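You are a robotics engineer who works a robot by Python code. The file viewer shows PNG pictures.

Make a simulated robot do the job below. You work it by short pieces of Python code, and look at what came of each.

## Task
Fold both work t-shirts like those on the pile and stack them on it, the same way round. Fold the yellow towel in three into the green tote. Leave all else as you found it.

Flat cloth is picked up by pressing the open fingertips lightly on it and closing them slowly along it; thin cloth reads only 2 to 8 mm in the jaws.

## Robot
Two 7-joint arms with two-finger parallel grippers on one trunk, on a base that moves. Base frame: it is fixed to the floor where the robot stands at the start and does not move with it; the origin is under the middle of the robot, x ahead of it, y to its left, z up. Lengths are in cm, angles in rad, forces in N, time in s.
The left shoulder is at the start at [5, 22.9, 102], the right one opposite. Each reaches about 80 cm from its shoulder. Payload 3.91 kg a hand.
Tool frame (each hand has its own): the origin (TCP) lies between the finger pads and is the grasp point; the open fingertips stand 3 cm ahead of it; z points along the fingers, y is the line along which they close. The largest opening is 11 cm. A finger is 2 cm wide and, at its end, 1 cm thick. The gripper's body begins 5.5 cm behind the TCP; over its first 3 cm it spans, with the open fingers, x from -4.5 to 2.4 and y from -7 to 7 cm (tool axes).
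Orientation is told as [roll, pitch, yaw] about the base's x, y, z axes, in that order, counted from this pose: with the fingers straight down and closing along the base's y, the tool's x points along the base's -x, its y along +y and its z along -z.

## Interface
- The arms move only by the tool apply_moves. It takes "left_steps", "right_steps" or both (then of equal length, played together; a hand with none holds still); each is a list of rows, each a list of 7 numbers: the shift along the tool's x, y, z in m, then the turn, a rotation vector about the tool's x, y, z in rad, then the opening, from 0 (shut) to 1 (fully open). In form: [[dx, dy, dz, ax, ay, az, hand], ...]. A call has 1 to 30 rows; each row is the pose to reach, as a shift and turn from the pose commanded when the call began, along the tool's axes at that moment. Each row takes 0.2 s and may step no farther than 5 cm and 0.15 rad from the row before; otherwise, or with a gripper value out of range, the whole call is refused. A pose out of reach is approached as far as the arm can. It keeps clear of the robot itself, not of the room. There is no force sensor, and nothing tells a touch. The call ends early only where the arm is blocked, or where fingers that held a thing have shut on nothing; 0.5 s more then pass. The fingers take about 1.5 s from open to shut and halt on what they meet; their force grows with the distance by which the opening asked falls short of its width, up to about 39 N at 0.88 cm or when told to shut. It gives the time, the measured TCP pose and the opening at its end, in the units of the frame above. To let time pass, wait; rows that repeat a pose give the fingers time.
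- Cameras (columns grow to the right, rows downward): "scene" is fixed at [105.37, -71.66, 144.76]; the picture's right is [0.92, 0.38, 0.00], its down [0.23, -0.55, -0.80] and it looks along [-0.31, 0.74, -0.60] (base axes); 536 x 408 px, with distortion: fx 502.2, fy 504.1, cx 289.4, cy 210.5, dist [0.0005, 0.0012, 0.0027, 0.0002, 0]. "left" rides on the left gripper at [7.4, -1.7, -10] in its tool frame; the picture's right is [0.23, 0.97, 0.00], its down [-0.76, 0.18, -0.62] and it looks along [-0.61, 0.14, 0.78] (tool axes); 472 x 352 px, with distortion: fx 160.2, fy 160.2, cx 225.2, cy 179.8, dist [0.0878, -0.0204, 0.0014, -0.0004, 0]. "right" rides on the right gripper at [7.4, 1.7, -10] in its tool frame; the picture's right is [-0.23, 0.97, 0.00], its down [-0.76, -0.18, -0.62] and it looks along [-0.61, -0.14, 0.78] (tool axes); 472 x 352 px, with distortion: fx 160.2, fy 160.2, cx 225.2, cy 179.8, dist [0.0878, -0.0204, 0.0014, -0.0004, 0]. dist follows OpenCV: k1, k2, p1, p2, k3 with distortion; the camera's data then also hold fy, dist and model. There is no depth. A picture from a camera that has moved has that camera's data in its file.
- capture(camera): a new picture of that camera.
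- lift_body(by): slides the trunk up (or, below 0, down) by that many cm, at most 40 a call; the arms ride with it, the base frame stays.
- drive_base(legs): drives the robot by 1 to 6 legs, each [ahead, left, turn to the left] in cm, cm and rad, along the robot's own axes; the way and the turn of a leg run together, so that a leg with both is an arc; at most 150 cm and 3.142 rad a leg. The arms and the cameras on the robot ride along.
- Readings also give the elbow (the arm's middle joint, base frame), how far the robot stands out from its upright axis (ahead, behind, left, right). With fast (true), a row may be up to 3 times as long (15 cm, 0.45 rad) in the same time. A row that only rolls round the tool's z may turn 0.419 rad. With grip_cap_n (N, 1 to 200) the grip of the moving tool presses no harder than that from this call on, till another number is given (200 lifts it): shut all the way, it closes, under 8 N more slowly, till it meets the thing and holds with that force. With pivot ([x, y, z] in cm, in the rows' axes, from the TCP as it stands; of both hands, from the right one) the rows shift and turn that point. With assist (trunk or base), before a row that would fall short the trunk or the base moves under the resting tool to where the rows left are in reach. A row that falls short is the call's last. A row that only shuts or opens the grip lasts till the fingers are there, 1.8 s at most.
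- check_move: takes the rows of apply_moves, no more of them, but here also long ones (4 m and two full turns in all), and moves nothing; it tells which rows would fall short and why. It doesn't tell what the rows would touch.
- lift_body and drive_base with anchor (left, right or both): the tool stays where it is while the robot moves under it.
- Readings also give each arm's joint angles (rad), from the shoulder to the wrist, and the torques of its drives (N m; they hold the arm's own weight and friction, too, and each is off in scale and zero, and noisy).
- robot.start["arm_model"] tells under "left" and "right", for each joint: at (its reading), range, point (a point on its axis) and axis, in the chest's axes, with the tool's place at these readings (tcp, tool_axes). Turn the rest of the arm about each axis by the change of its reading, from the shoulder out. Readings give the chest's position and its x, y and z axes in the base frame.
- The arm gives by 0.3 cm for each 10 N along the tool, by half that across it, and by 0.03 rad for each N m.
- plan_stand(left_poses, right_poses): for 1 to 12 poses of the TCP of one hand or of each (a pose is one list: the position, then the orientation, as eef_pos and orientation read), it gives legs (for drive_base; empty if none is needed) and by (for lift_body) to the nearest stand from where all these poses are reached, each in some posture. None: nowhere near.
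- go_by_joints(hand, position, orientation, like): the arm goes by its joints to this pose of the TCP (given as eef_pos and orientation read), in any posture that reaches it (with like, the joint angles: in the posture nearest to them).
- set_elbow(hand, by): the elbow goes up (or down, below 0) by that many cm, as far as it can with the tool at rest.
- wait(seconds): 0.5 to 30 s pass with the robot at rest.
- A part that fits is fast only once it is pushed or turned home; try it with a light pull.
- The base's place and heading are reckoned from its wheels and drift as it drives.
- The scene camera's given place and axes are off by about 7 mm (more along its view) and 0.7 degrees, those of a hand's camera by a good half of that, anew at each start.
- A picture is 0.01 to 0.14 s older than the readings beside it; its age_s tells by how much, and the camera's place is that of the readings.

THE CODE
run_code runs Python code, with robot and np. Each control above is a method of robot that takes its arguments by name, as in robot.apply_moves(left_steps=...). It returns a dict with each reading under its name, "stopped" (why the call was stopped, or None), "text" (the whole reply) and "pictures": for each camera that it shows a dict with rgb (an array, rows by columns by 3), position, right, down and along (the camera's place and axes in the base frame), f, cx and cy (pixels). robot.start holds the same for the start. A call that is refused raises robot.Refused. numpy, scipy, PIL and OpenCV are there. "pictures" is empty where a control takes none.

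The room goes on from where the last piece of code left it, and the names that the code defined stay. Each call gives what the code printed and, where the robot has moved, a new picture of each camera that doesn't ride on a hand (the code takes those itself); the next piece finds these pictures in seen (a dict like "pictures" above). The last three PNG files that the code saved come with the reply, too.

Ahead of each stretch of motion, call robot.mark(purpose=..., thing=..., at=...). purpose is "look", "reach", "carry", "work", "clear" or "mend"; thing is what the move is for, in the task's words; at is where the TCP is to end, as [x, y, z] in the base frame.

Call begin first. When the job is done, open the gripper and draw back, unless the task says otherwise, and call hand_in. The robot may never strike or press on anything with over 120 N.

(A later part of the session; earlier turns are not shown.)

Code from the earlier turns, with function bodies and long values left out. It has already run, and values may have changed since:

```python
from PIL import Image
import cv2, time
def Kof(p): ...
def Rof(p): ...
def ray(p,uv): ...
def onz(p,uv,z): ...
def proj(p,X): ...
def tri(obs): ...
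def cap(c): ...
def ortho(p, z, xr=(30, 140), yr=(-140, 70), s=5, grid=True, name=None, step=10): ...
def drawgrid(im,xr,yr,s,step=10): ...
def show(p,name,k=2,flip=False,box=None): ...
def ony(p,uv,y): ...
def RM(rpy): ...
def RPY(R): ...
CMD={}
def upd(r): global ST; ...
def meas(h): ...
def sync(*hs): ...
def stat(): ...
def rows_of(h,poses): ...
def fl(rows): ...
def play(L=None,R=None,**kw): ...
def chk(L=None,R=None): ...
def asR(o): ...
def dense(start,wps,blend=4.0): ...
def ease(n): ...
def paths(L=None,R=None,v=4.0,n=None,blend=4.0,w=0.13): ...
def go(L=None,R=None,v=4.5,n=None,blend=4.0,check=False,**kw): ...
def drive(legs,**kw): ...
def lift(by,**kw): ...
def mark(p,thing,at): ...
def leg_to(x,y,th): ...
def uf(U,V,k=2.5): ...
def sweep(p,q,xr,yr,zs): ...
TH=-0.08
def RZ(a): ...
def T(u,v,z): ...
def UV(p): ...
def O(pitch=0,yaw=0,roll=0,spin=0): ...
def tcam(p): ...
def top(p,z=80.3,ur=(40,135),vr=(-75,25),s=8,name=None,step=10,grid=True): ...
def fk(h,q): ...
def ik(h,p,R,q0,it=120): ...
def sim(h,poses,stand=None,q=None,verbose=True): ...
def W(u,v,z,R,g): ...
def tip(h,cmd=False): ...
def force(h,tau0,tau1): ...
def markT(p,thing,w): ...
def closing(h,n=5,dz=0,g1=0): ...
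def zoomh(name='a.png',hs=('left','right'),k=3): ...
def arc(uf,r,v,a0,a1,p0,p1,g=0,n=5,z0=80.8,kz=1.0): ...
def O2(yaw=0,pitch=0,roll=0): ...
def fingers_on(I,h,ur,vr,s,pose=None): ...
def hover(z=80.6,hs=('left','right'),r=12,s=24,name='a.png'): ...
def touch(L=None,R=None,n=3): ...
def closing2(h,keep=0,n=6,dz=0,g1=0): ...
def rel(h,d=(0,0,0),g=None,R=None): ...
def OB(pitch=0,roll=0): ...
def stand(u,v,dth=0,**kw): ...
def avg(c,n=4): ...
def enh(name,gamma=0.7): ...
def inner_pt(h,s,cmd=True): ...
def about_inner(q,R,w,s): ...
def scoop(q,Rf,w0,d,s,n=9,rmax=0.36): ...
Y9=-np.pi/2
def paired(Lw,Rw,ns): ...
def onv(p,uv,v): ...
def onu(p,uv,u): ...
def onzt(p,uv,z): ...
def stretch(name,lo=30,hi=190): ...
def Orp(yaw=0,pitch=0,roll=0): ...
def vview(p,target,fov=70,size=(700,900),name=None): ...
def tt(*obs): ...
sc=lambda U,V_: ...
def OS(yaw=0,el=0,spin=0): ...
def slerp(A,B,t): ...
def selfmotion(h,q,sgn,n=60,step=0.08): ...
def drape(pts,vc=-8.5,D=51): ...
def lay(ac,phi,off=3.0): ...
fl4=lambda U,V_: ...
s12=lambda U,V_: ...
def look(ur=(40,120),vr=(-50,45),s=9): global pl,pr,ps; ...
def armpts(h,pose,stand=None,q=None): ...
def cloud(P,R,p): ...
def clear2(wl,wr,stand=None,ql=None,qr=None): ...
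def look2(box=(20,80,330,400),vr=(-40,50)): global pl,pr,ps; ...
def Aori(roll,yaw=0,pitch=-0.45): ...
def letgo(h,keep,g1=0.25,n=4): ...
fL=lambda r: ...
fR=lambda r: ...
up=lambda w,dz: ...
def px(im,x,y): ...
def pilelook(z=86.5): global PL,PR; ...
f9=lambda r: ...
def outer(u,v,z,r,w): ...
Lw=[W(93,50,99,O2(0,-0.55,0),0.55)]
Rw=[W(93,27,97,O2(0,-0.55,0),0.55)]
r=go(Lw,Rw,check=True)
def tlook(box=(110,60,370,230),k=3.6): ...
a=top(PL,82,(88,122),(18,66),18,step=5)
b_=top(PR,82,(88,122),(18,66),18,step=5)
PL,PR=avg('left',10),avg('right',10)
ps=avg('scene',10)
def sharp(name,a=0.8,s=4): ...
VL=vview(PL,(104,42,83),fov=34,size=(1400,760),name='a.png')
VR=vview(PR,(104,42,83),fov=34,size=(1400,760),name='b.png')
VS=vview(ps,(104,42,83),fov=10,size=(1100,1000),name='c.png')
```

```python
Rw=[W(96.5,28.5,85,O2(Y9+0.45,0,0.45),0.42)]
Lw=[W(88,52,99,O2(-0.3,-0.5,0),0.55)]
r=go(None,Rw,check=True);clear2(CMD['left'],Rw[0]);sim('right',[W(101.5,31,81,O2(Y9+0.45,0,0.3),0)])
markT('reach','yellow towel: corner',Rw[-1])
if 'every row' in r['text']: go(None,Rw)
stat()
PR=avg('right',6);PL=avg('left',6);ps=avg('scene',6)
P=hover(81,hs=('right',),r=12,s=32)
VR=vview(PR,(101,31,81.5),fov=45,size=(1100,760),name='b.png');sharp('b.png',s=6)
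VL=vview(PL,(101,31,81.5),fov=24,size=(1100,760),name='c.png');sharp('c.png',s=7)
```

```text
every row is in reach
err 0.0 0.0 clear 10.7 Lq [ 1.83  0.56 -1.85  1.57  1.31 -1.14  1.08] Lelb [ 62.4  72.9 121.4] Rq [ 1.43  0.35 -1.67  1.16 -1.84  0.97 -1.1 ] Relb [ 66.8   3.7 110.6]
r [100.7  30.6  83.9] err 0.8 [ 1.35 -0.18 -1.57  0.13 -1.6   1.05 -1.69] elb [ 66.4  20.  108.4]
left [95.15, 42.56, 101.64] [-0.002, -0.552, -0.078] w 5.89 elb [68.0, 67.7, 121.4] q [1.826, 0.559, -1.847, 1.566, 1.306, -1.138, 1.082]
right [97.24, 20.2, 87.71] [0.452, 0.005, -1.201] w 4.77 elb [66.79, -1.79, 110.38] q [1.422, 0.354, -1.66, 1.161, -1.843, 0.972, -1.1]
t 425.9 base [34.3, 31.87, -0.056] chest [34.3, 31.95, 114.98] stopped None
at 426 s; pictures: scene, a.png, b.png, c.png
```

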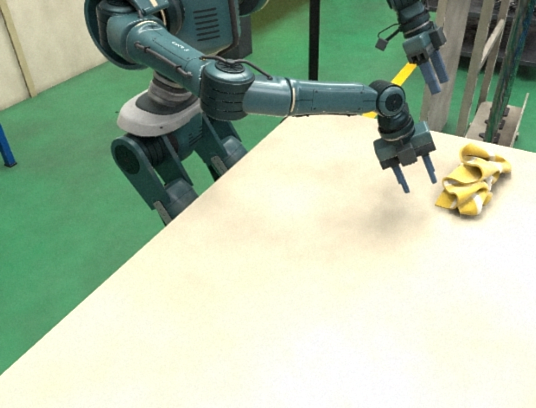

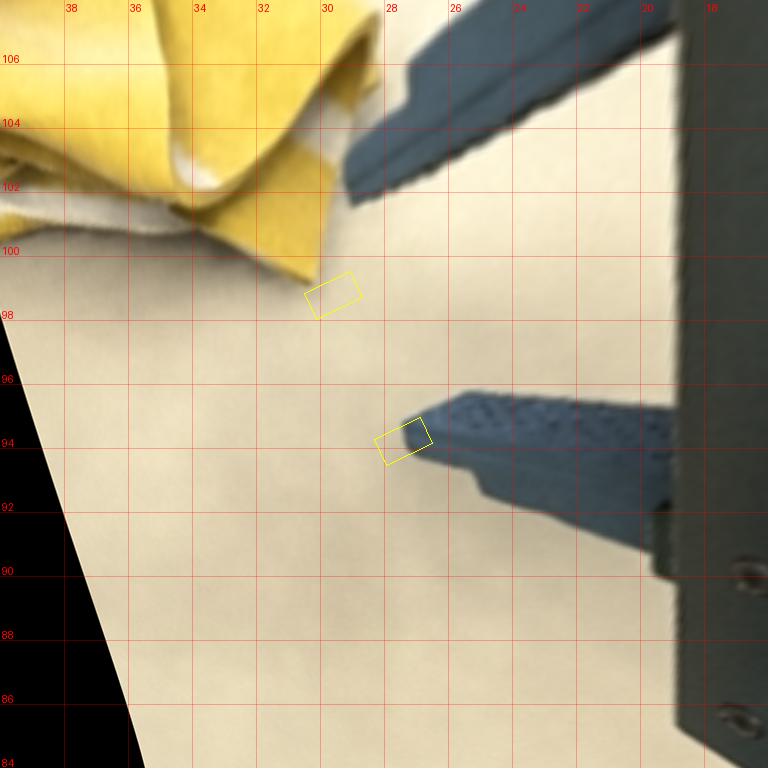

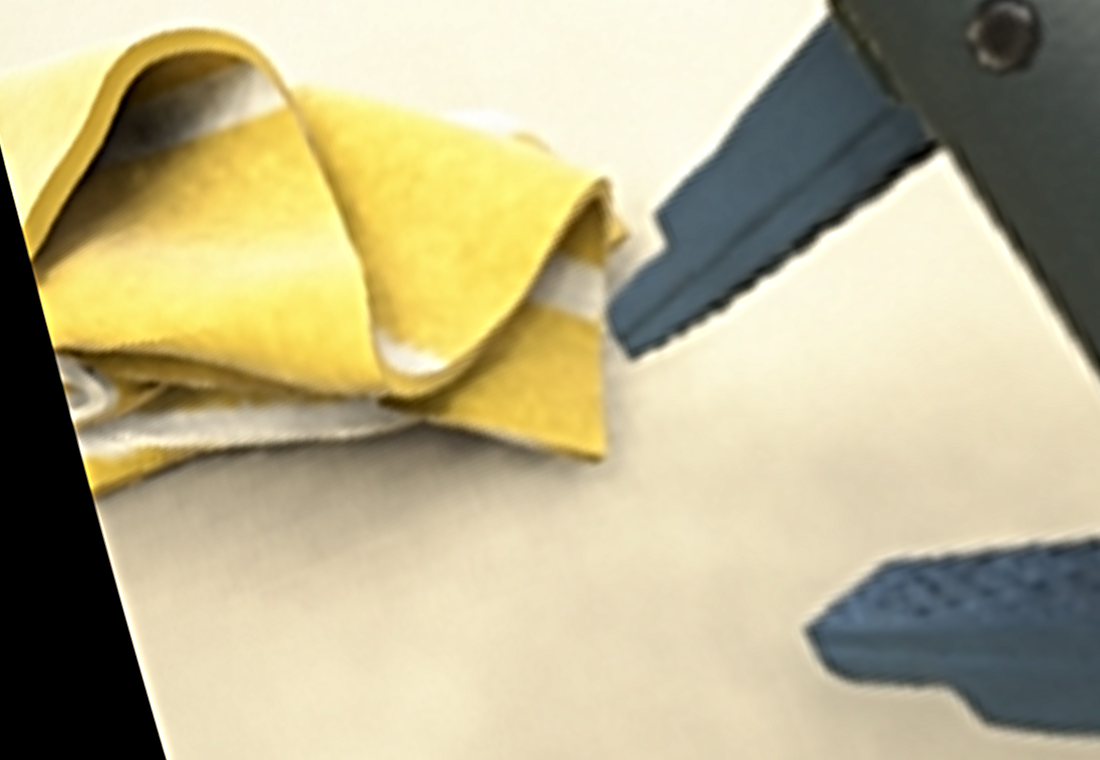

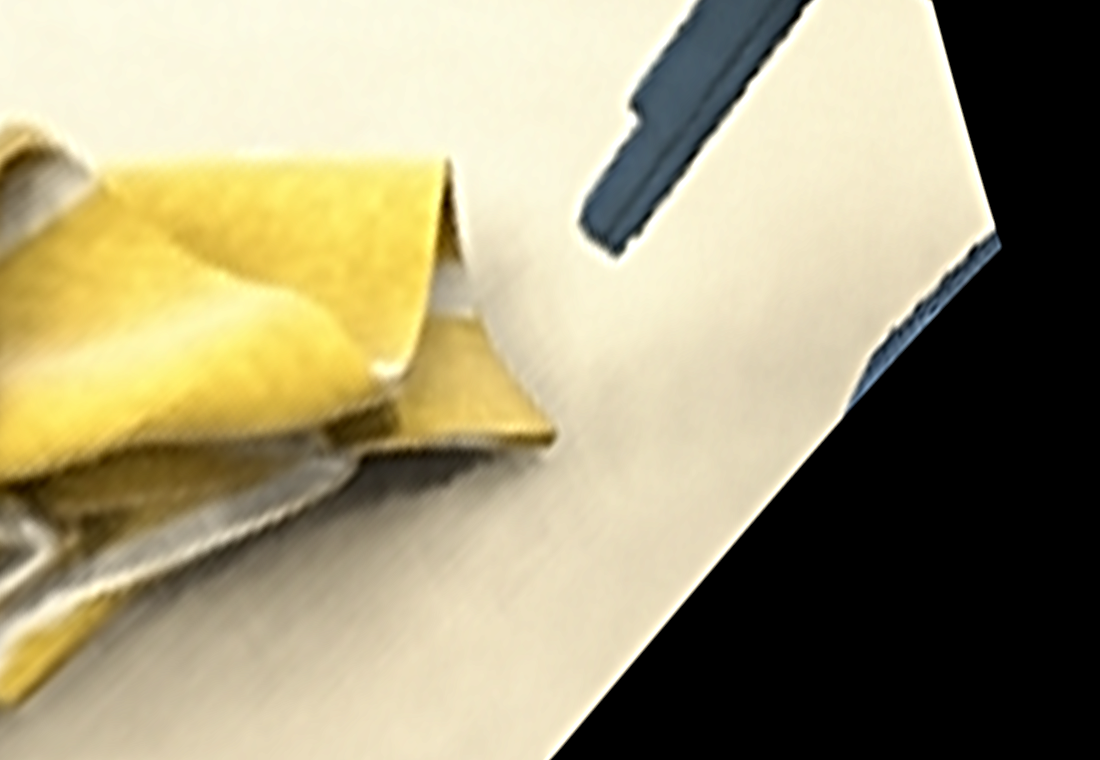

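```python
fC=lambda r:O2(Y9+0.45,0,r)
b_=np.array([np.cos(0.45),np.sin(0.45)])
qC=np.array([99.1,30.2])+2.6*b_;print(qC)
wc=about_inner(T(*qC,80.3),fC(0.15),3.8,1)
for st in [(31,36,0,115),(33,36,0.12,112),(32,36,0.2,112),(32,36,0.2,115)]:
    print(st);sim('right',[wc],st)
```

```text
[101.44116247  31.33091039]
(31, 36, 0, 115)
r [99.3 30.3 83. ] err 2.7 [ 1.35 -0.21 -1.61  0.07 -1.57  1.16 -1.73] elb [ 65.8  18.7 108.4]
(33, 36, 0.12, 112)
r [99.3 30.3 83. ] err 0.0 [ 1.42  0.18 -1.65  0.66 -1.61  1.24 -1.41] elb [ 71.4  13.9 107.2]
(32, 36, 0.2, 112)
r [99.3 30.3 83. ] err 0.0 [ 1.42  0.32 -1.65  0.76 -1.61  1.24 -1.36] elb [ 72.1  12.8 107.4]
(32, 36, 0.2, 115)
r [99.3 30.3 83. ] err 0.0 [ 1.37  0.29 -1.66  0.7  -1.61  1.19 -1.39] elb [ 71.9  13.8 108.8]
at 426 s; pictures: none, as the robot has not moved
```

```python
stand(32,36,0.2,anchor='both')
P=hover(81,hs=('right',),r=8,s=45);stat();print(tip('right'))
```

```text
left [95.08, 42.79, 101.66] [0.004, -0.547, -0.073] w 5.89 elb [65.9, 66.3, 120.81] q [1.775, 0.257, -1.785, 1.346, 1.346, -1.127, 0.99]
right [97.28, 20.36, 87.74] [0.454, 0.005, -1.197] w 4.77 elb [69.29, -4.0, 111.09] q [1.424, 0.698, -1.67, 1.436, -1.911, 0.974, -0.969]
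t 428.1 base [34.59, 33.18, 0.124] chest [34.75, 33.39, 115.04] stopped None
[96.52 28.66 85.04]
at 428 s; pictures: scene, a.png
```

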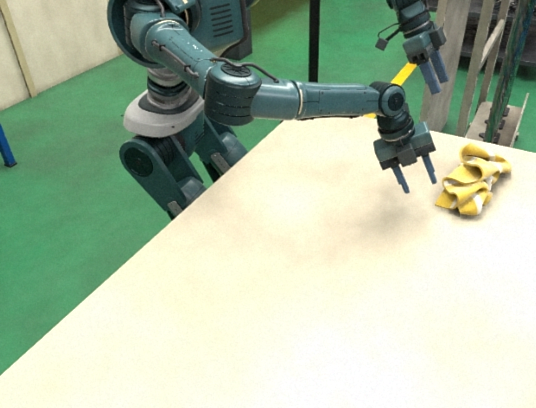

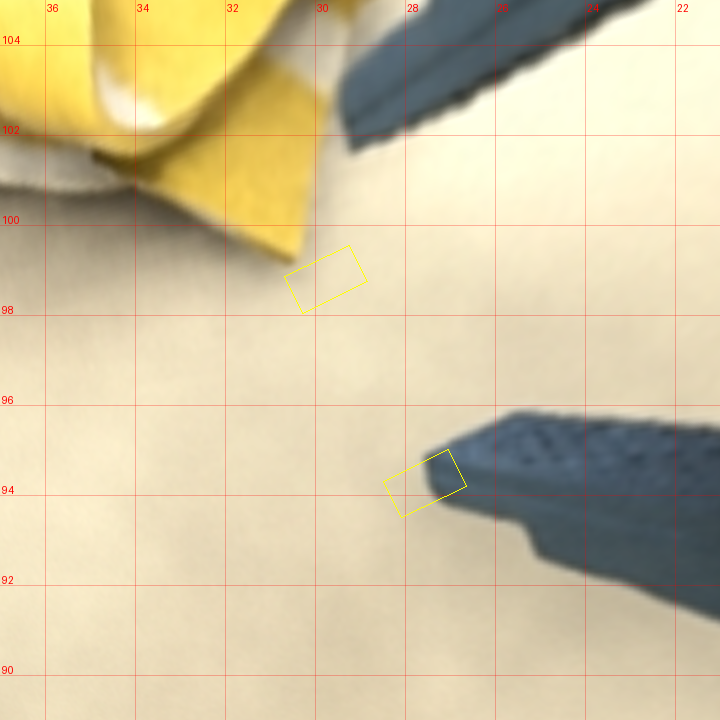

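```python
qC=T(101.7,31.1,80.2)
Rw=[about_inner(T(100.3,30.4,83.4),fC(0.38),3.8,1),about_inner(T(101.7,31.1,82.2),fC(0.26),3.8,1)]
wc=about_inner(qC,fC(0.11),3.8,1)
r=go(None,Rw+[wc],check=True)
markT('reach','yellow towel: corner',wc)
if 'every row' in r['text']:
    go(None,Rw,v=2,blend=0.7);touch(None,wc,n=3);print((inner_pt('right',1,False)@RZ(TH)).round(2))
_=zoomh('c.png',hs=('right',),k=5)
PL=avg('left',4);VL=vview(PL,(101,31,81.5),fov=24,size=(1100,760),name='b.png')
```

```text
every row is in reach
right cmd [100.    30.28  79.99] meas [100.01  30.25  80.21] F [ 0.1 -0.7  5. ]
[101.69  31.07  80.41]
at 430 s; pictures: scene, c.png, b.png
```

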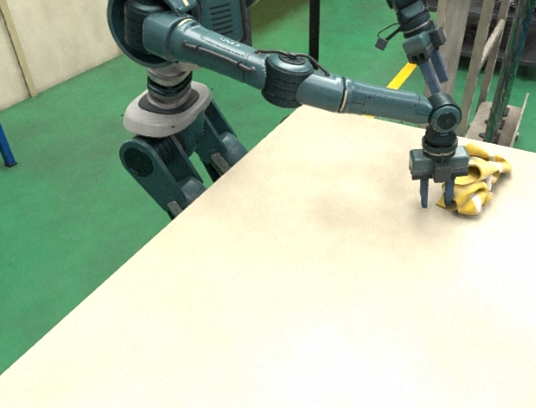

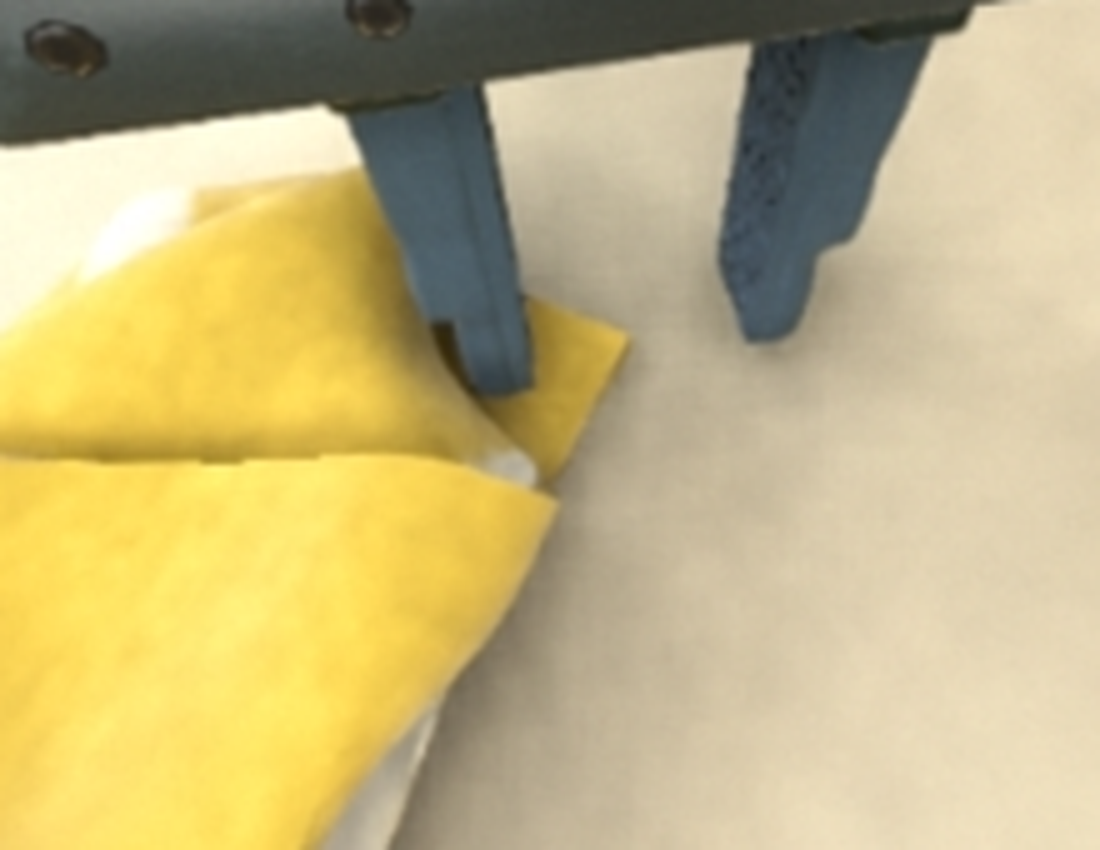

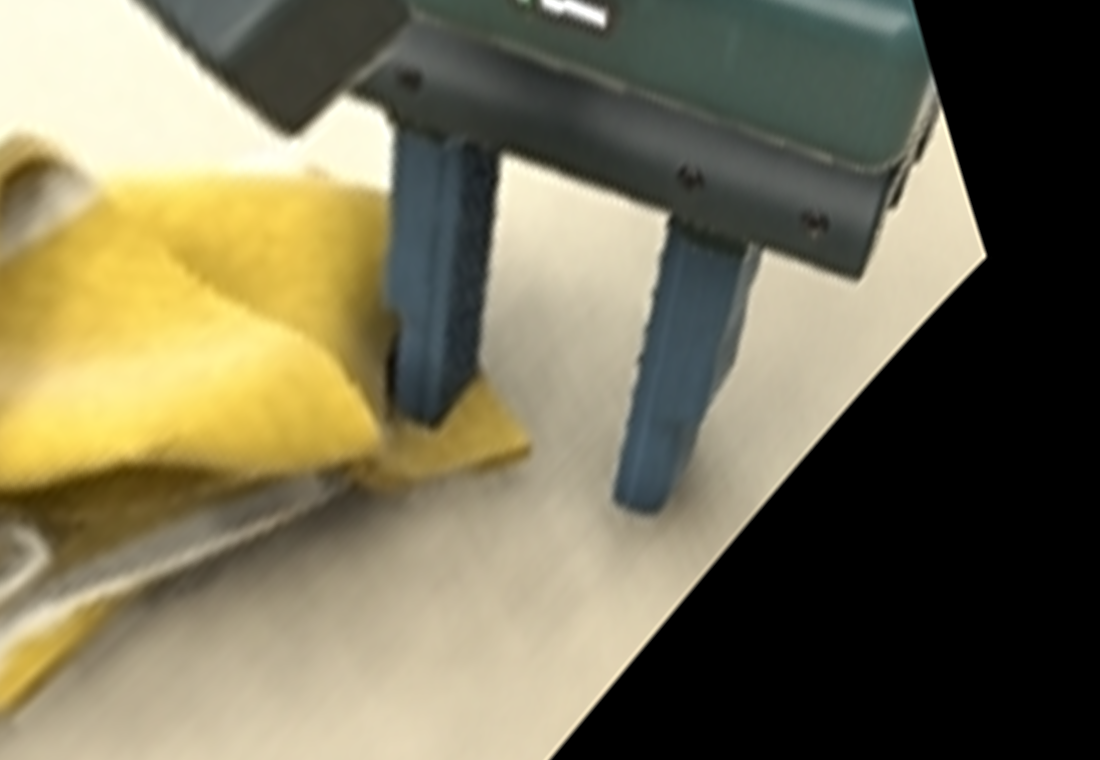

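```python
play(R=scoop(qC,fC,3.8,0.5,1,n=7));stat()
_=zoomh('c.png',hs=('right',),k=5)
PL=avg('left',4);VL=vview(PL,(101,31,81.5),fov=24,size=(1100,760),name='b.png')
```

```text
left [95.06, 42.82, 101.68] [0.004, -0.547, -0.073] w 5.89 elb [65.9, 66.3, 120.81] q [1.775, 0.257, -1.785, 1.347, 1.346, -1.127, 0.99]
right [102.73, 22.5, 83.1] [0.299, 0.002, -1.201] w 0.25 elb [72.31, 5.8, 108.5] q [1.356, 0.361, -1.639, 0.822, -1.695, 1.037, -1.318]
t 432.6 base [34.59, 33.19, 0.124] chest [34.73, 33.41, 115.04] stopped None
at 433 s; pictures: scene, c.png, b.png
```

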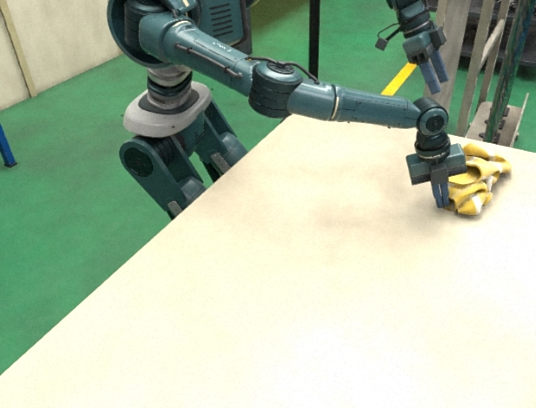

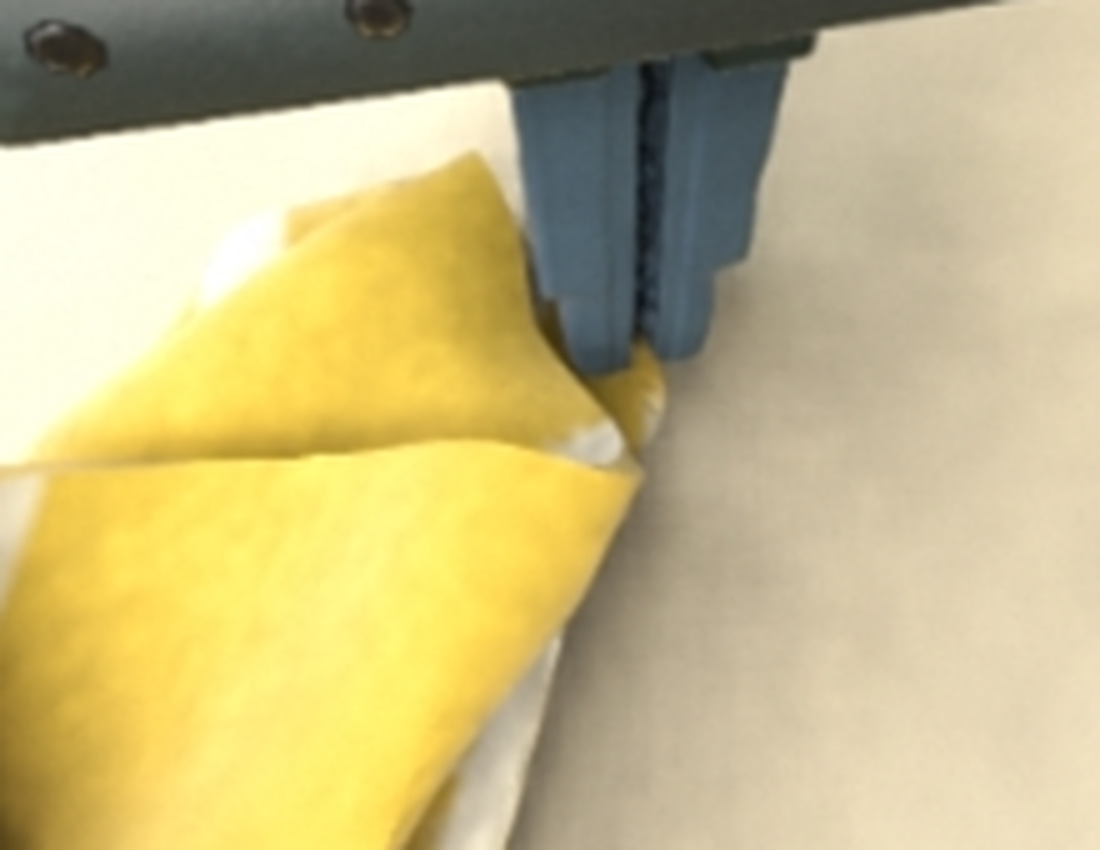

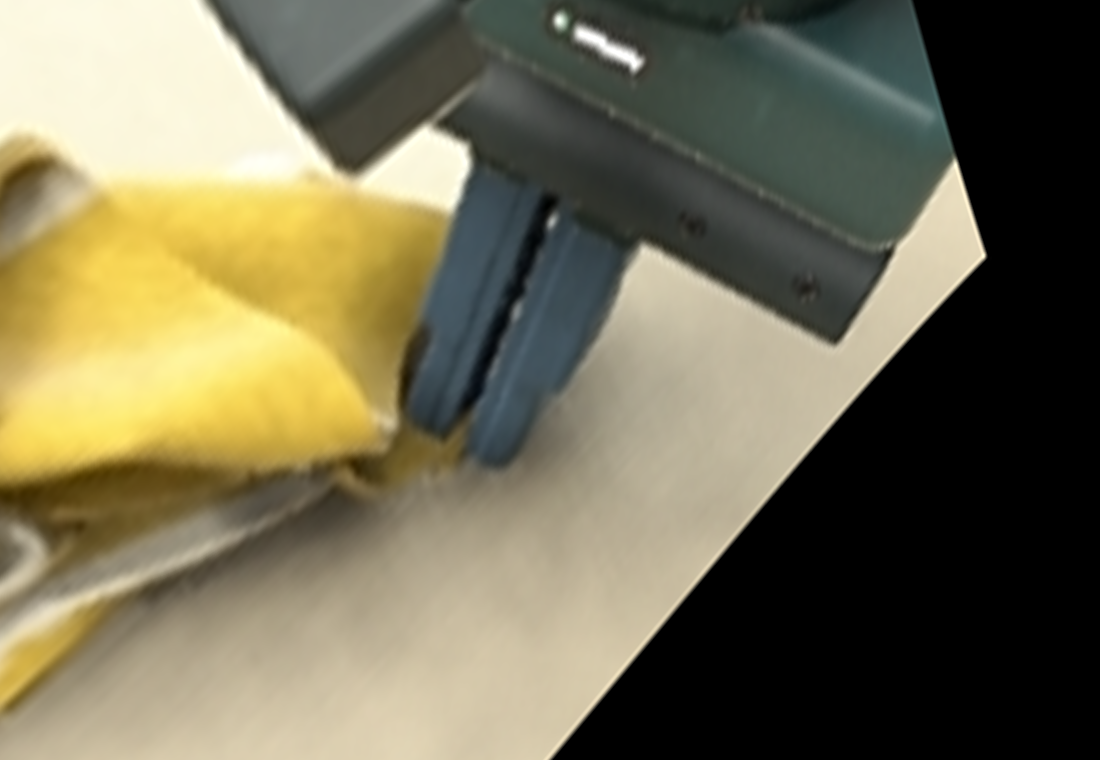

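```python
Rw=[W(97,27,86,fC(0.35),0),W(87,22,102,O2(Y9+0.3,0,0.3),0),W(80,18,116,O2(Y9+0.1,0,0.3),0)]
Lw=[W(86,52,101,O2(-0.4,-0.6,0),0.55),W(74,46,101,O2(-1.1,-0.8,0),0.55)]
r=go(Lw,Rw,check=True);clear2(Lw[-1],Rw[-1])
markT('work','yellow towel: lift it to shake out the heap',Rw[-1])
if 'every row' in r['text']: go(Lw,Rw,v=3.5)
stat()
def look3(tgt,box=(200,0,536,300),fov=70,k=3.3):
    global ps,PL,PR,VL
    ps=avg('scene',4);show(ps,'a.png',k,box=box)
    PL=avg('left',3);PR=avg('right',3)
    VL=vview(PL,tgt,fov=fov,size=(900,900),name='b.png')
    Image.fromarray(np.hstack([PL['rgb'][::-1,::-1],PR['rgb'][::-1,::-1]])).resize((1888,704),Image.LANCZOS).save('c.png')
look3((85,24,95))
```

```text
every row is in reach
err 0.0 0.0 clear 26.6 Lq [ 1.7   0.82 -1.68  2.07  1.71 -0.72 -0.09] Lelb [ 50.   84.9 117.8] Rq [ 2.06  1.02 -1.43  1.89 -1.39  1.85 -0.57] Relb [ 61.9  -7.  123.8]
left [76.61, 41.97, 103.1] [-0.005, -0.803, -1.173] w 5.89 elb [56.59, 80.7, 116.98] q [1.669, 0.826, -1.639, 2.07, 1.695, -0.74, -0.086]
right [80.38, 11.52, 118.91] [0.295, 0.0, -1.553] w 0.25 elb [61.18, -11.9, 123.9] q [2.068, 1.012, -1.44, 1.881, -1.389, 1.85, -0.576]
t 436.4 base [34.6, 33.19, 0.124] chest [34.75, 33.41, 115.02] stopped None
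at 437 s; pictures: scene, a.png, b.png, c.png
```

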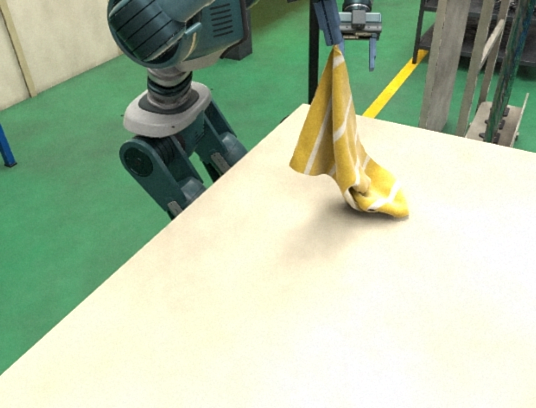

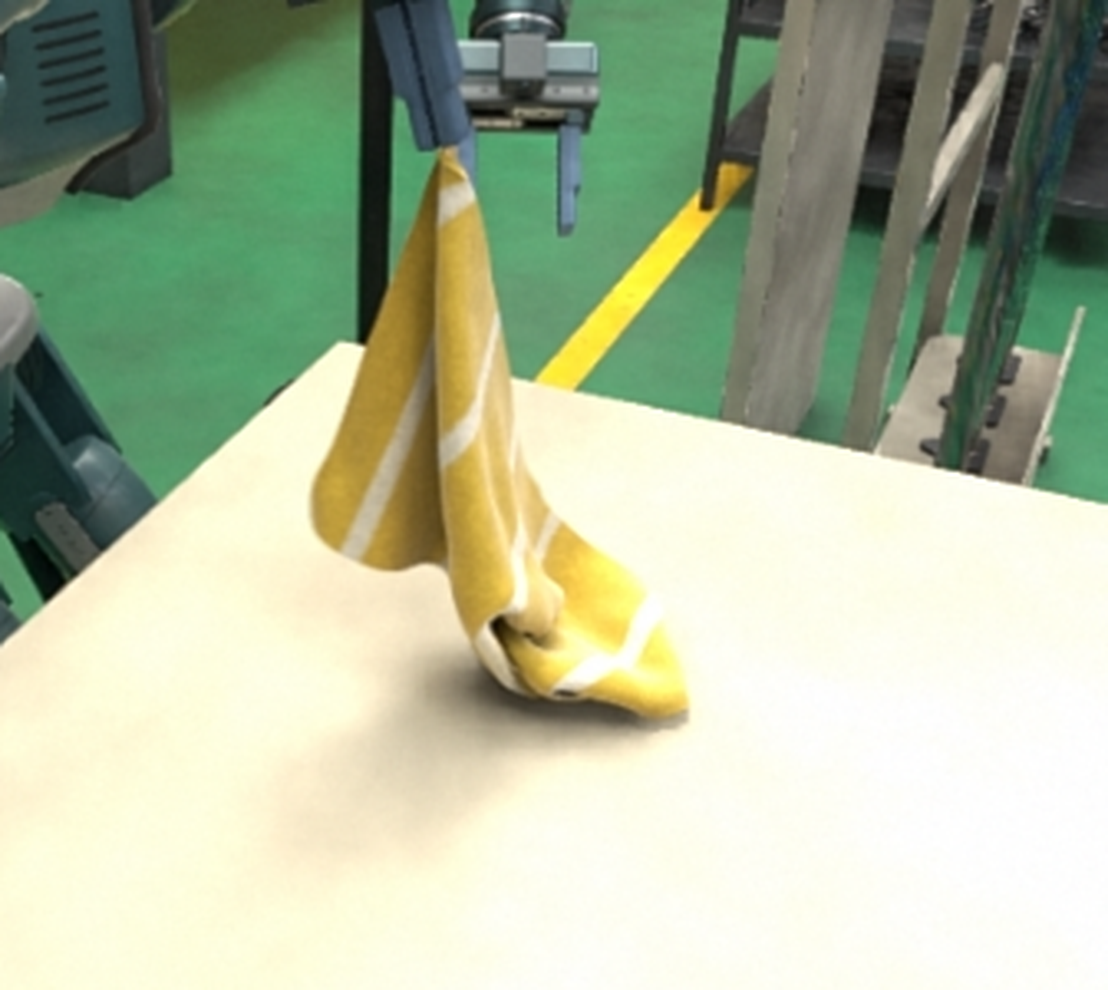

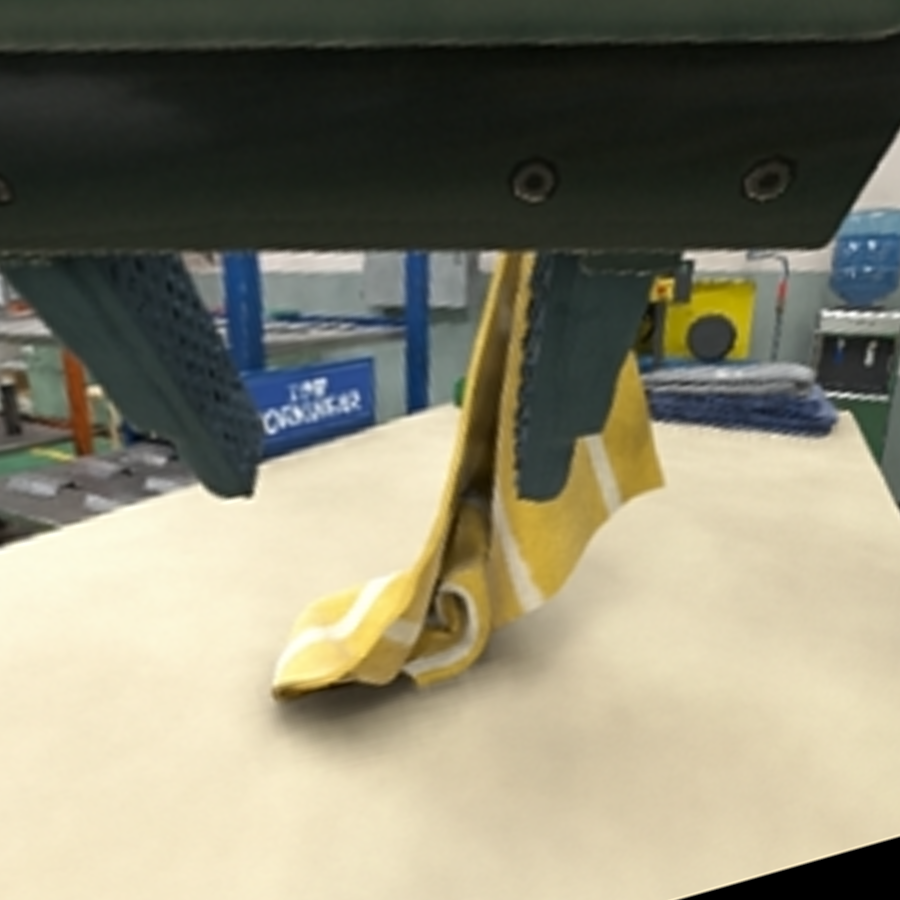

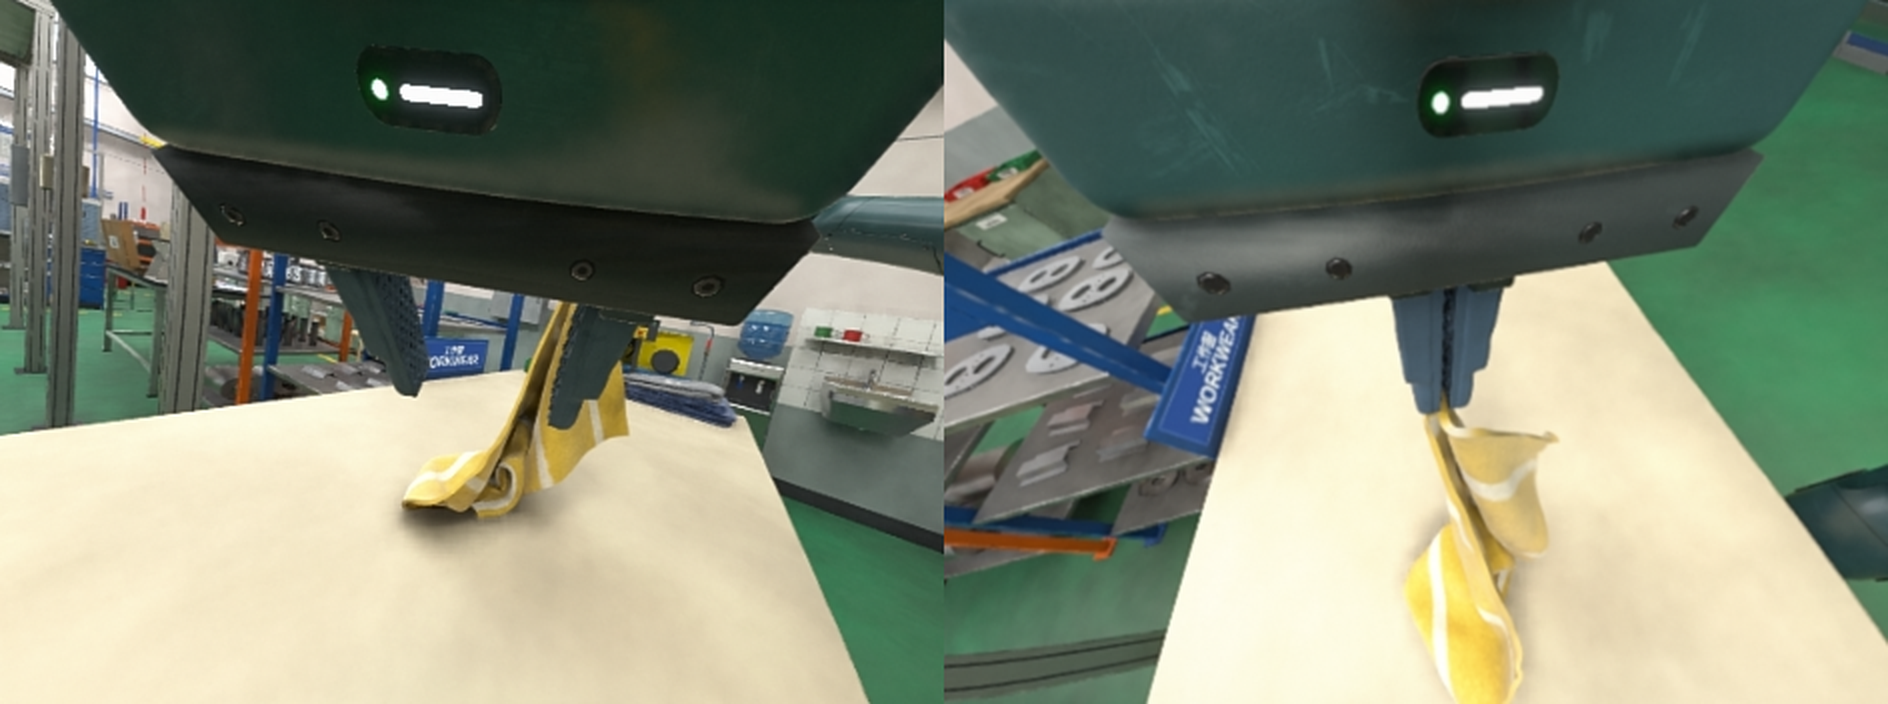

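```python
ps=avg('scene',8);PL=avg('left',8);PR=avg('right',8)
print('corner L-R',tt((VL,(665,487)),(PR,px(1,1558,437))))
c,_=tt((VL,(665,487)),(PR,px(1,1558,437)));print('from grip',np.linalg.norm(c-tip('right')))
VS=vview(ps,(80,20,98),fov=26,size=(800,1000),name='a.png');sharp('a.png',s=5)
VL=vview(PL,(78,18,96),fov=42,size=(900,1000),name='b.png');sharp('b.png',s=6)
show(PR,'c.png',8,flip=True,box=(140,0,270,170));sharp('c.png',s=8)
```

```text
corner L-R (array([73.17, 14.14, 91.73]), [0.43, 0.43])
from grip 25.561858304904202
at 440 s; pictures: a.png, b.png, c.png
```

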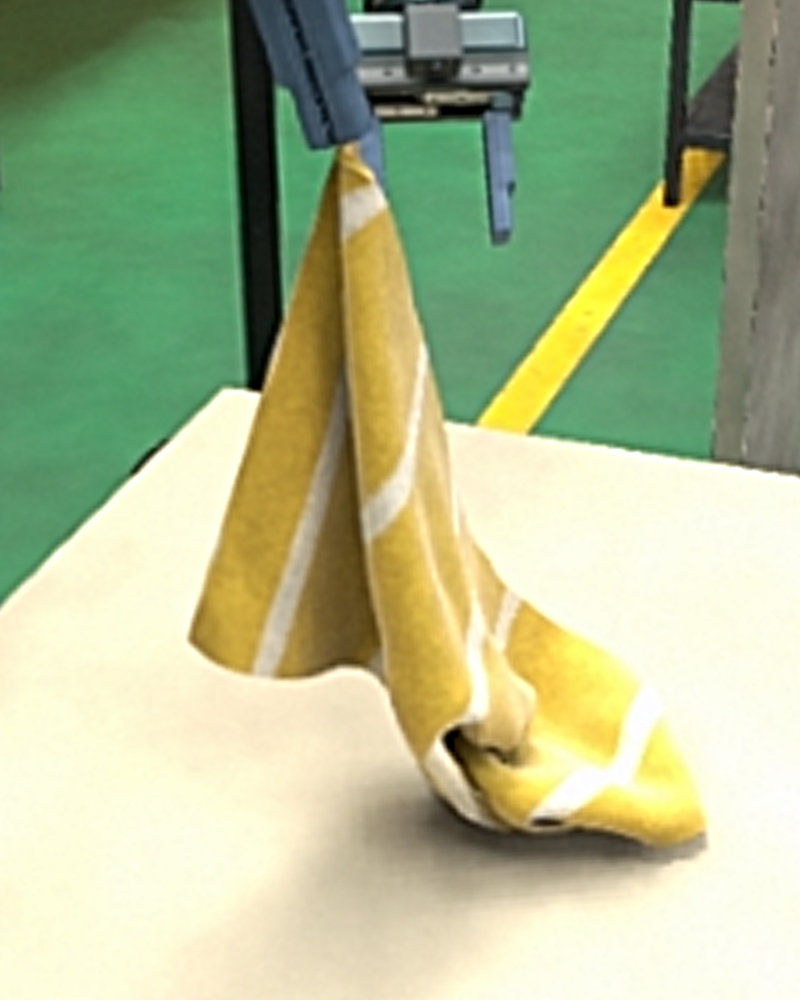

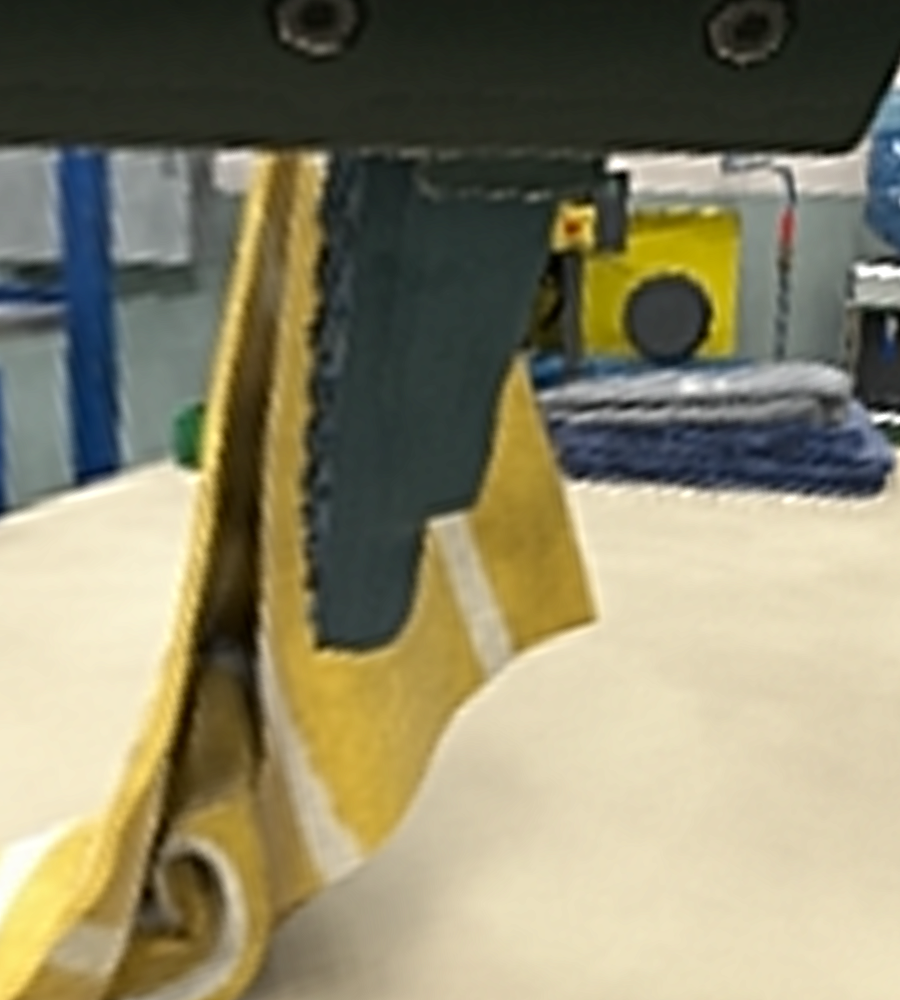

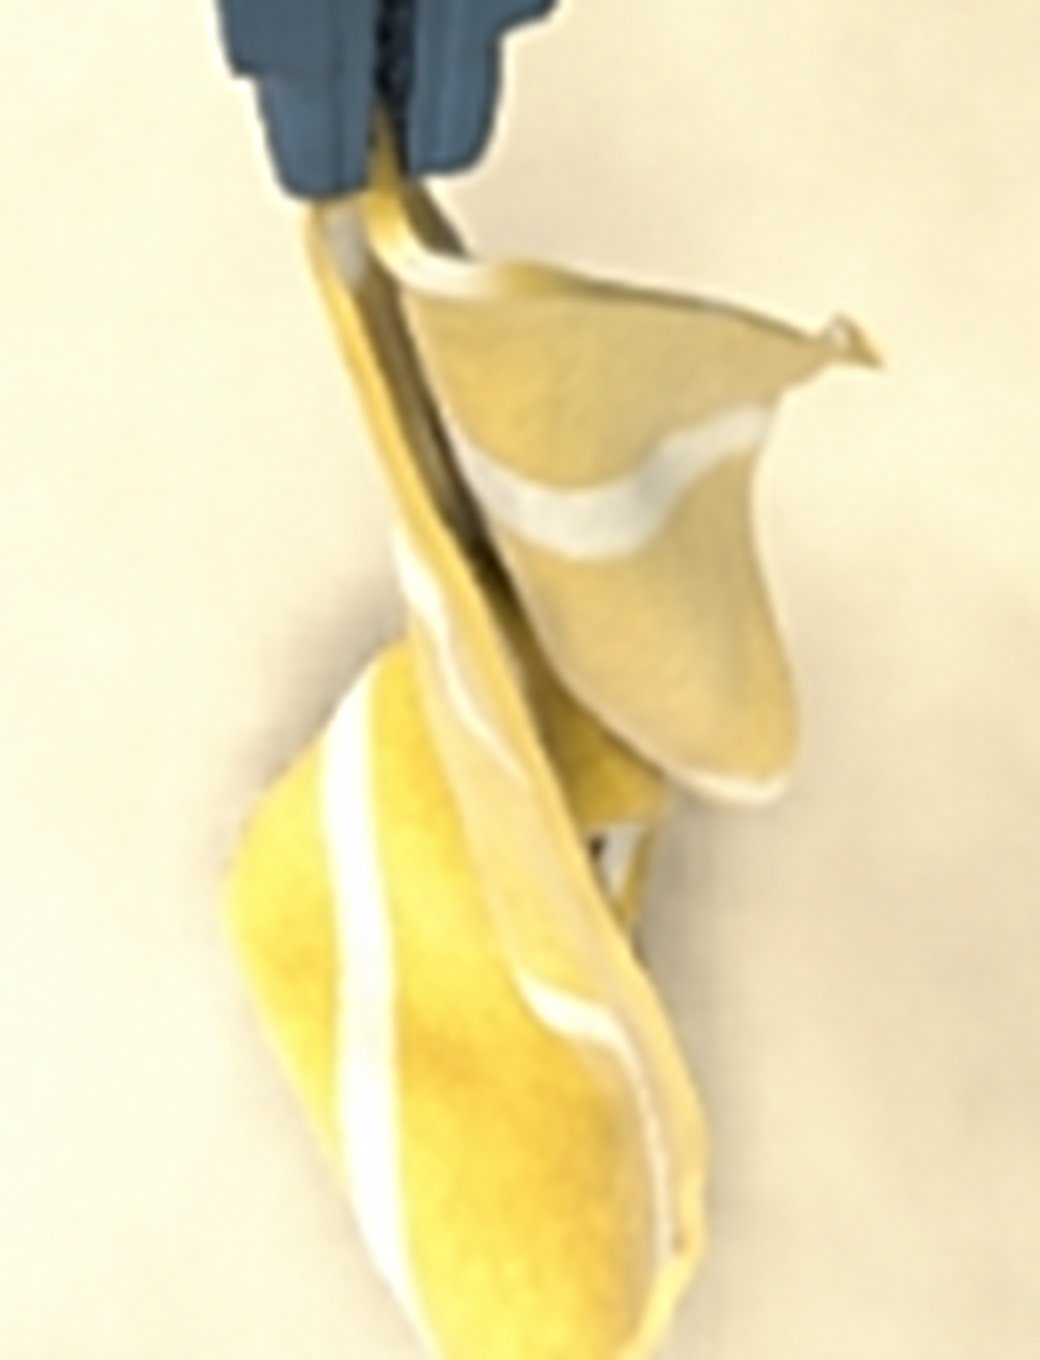

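```python
def prx(x,y): return (270-x/8,170-y/8)
print('corner',tt((VL,(597,620)),(VS,(189,641))),tt((VS,(189,641)),(PR,prx(882,365))))
print('stripe end',tt((VL,(498,668)),(VS,(266,676))))
print('2nd stripe end',tt((VL,(345,875)),(PR,prx(770,795))))
for st in [(27,18,0,115),(25,22,0,115),(27,12,0,115)]:
    print(st);clear2(W(75.5,14.3,93.8,O2(0,-1.35,0),0.5),CMD['right'],st);clear2(W(69,14.3,95,O2(0,-1.35,0),0.5),CMD['right'],st)
```

```text
corner (array([72.65, 14.45, 91.63]), [1.04, 1.04]) (array([71.83, 15.39, 91.14]), [0.68, 0.68])
stripe end (array([75.91, 15.74, 89.83]), [0.99, 0.99])
2nd stripe end (array([78.98, 24.12, 85.54]), [0.48, 0.48])
(27, 18, 0, 115)
err 0.0 0.0 clear 20.2 Lq [ 1.    0.17 -1.63  1.92 -0.37 -1.76  1.56] Lelb [57.9 44.1 98.1] Rq [ 2.01  0.16 -1.49  1.24 -1.46  1.69 -0.58] Relb [ 59.9  -8.  128.2]
err 0.0 0.0 clear 17.0 Lq [ 0.94  0.12 -1.68  2.08 -0.45 -1.97  1.5 ] Lelb [57.  42.7 96.6] Rq [ 2.01  0.16 -1.49  1.24 -1.46  1.69 -0.58] Relb [ 59.9  -8.  128.2]
(25, 22, 0, 115)
err 0.0 0.0 clear 19.0 Lq [ 1.03  0.04 -1.62  1.75 -0.33 -1.71  1.58] Lelb [56.5 44.3 98.9] Rq [ 1.99  0.25 -1.49  1.23 -1.48  1.69 -0.67] Relb [ 57.8  -6.5 127.6]
err 0.0 0.0 clear 15.4 Lq [ 1.03  0.   -1.7   1.92 -0.34 -1.94  1.59] Lelb [56.5 43.  98.9] Rq [ 1.99  0.25 -1.49  1.23 -1.48  1.69 -0.67] Relb [ 57.8  -6.5 127.6]
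(27, 12, 0, 115)
err 0.0 0.0 clear 20.3 Lq [ 0.96  0.37 -1.6   2.08 -0.4  -1.71  1.54] Lelb [56.2 44.3 97.9] Rq [ 2.02 -0.03 -1.5   1.05 -1.46  1.68 -0.58] Relb [ 59.9  -8.  128.5]
err 0.0 0.0 clear 20.4 Lq [ 0.96  0.33 -1.7   2.25 -0.46 -1.94  1.53] Lelb [56.4 43.  97.5] Rq [ 2.02 -0.03 -1.5   1.05 -1.46  1.68 -0.58] Relb [ 59.9  -8.  128.5]
at 440 s; pictures: none, as the robot has not moved
```

```python
OG=O2(0,-1.35,0)
Lw=[W(66,32,100,O2(-0.6,-1.05,0),0.6),W(66,15,95.3,OG,0.6)]
markT('reach','yellow towel: second corner',Lw[-1])
stand(24,19,0,anchor='both')
r=go(Lw,None,check=True)
if 'every row' in r['text']: go(Lw,None)
stat();print(tip('left'),tip('right'))
ps=avg('scene',6);PL=avg('left',6);PR=avg('right',6)
VS=vview(ps,(76,18,98),fov=26,size=(800,1000),name='a.png')
VL=vview(PL,(74,15,92),fov=70,size=(900,900),name='b.png')
show(PR,'c.png',6,flip=True,box=(100,0,270,170))
```

```text
left hand would fall short: row 6, 7, 8, 9, 10, 11, 12 (row 6: joint 4 at its end (1 is at the shoulder); short by 2.4 cm and 0.087 rad; another posture of the arm reaches the last pose; with assist the robot looks for a place from which the rows are in reach)
left [76.67, 42.28, 103.1] [-0.002, -0.805, -1.182] w 5.89 elb [44.7, 68.39, 114.79] q [1.529, 1.311, -1.482, 1.765, 2.114, -1.004, -0.798]
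right [80.54, 11.91, 118.87] [0.298, -0.004, -1.544] w 0.25 elb [56.92, -10.3, 127.61] q [1.984, 0.136, -1.491, 1.103, -1.494, 1.686, -0.696]
t 444.0 base [25.79, 17.25, -0.077] chest [25.67, 17.46, 114.99] stopped None
[ 74.02  46.34 101.02] [ 80.21  18.39 116.  ]
at 444 s; pictures: scene, a.png, b.png, c.png
```

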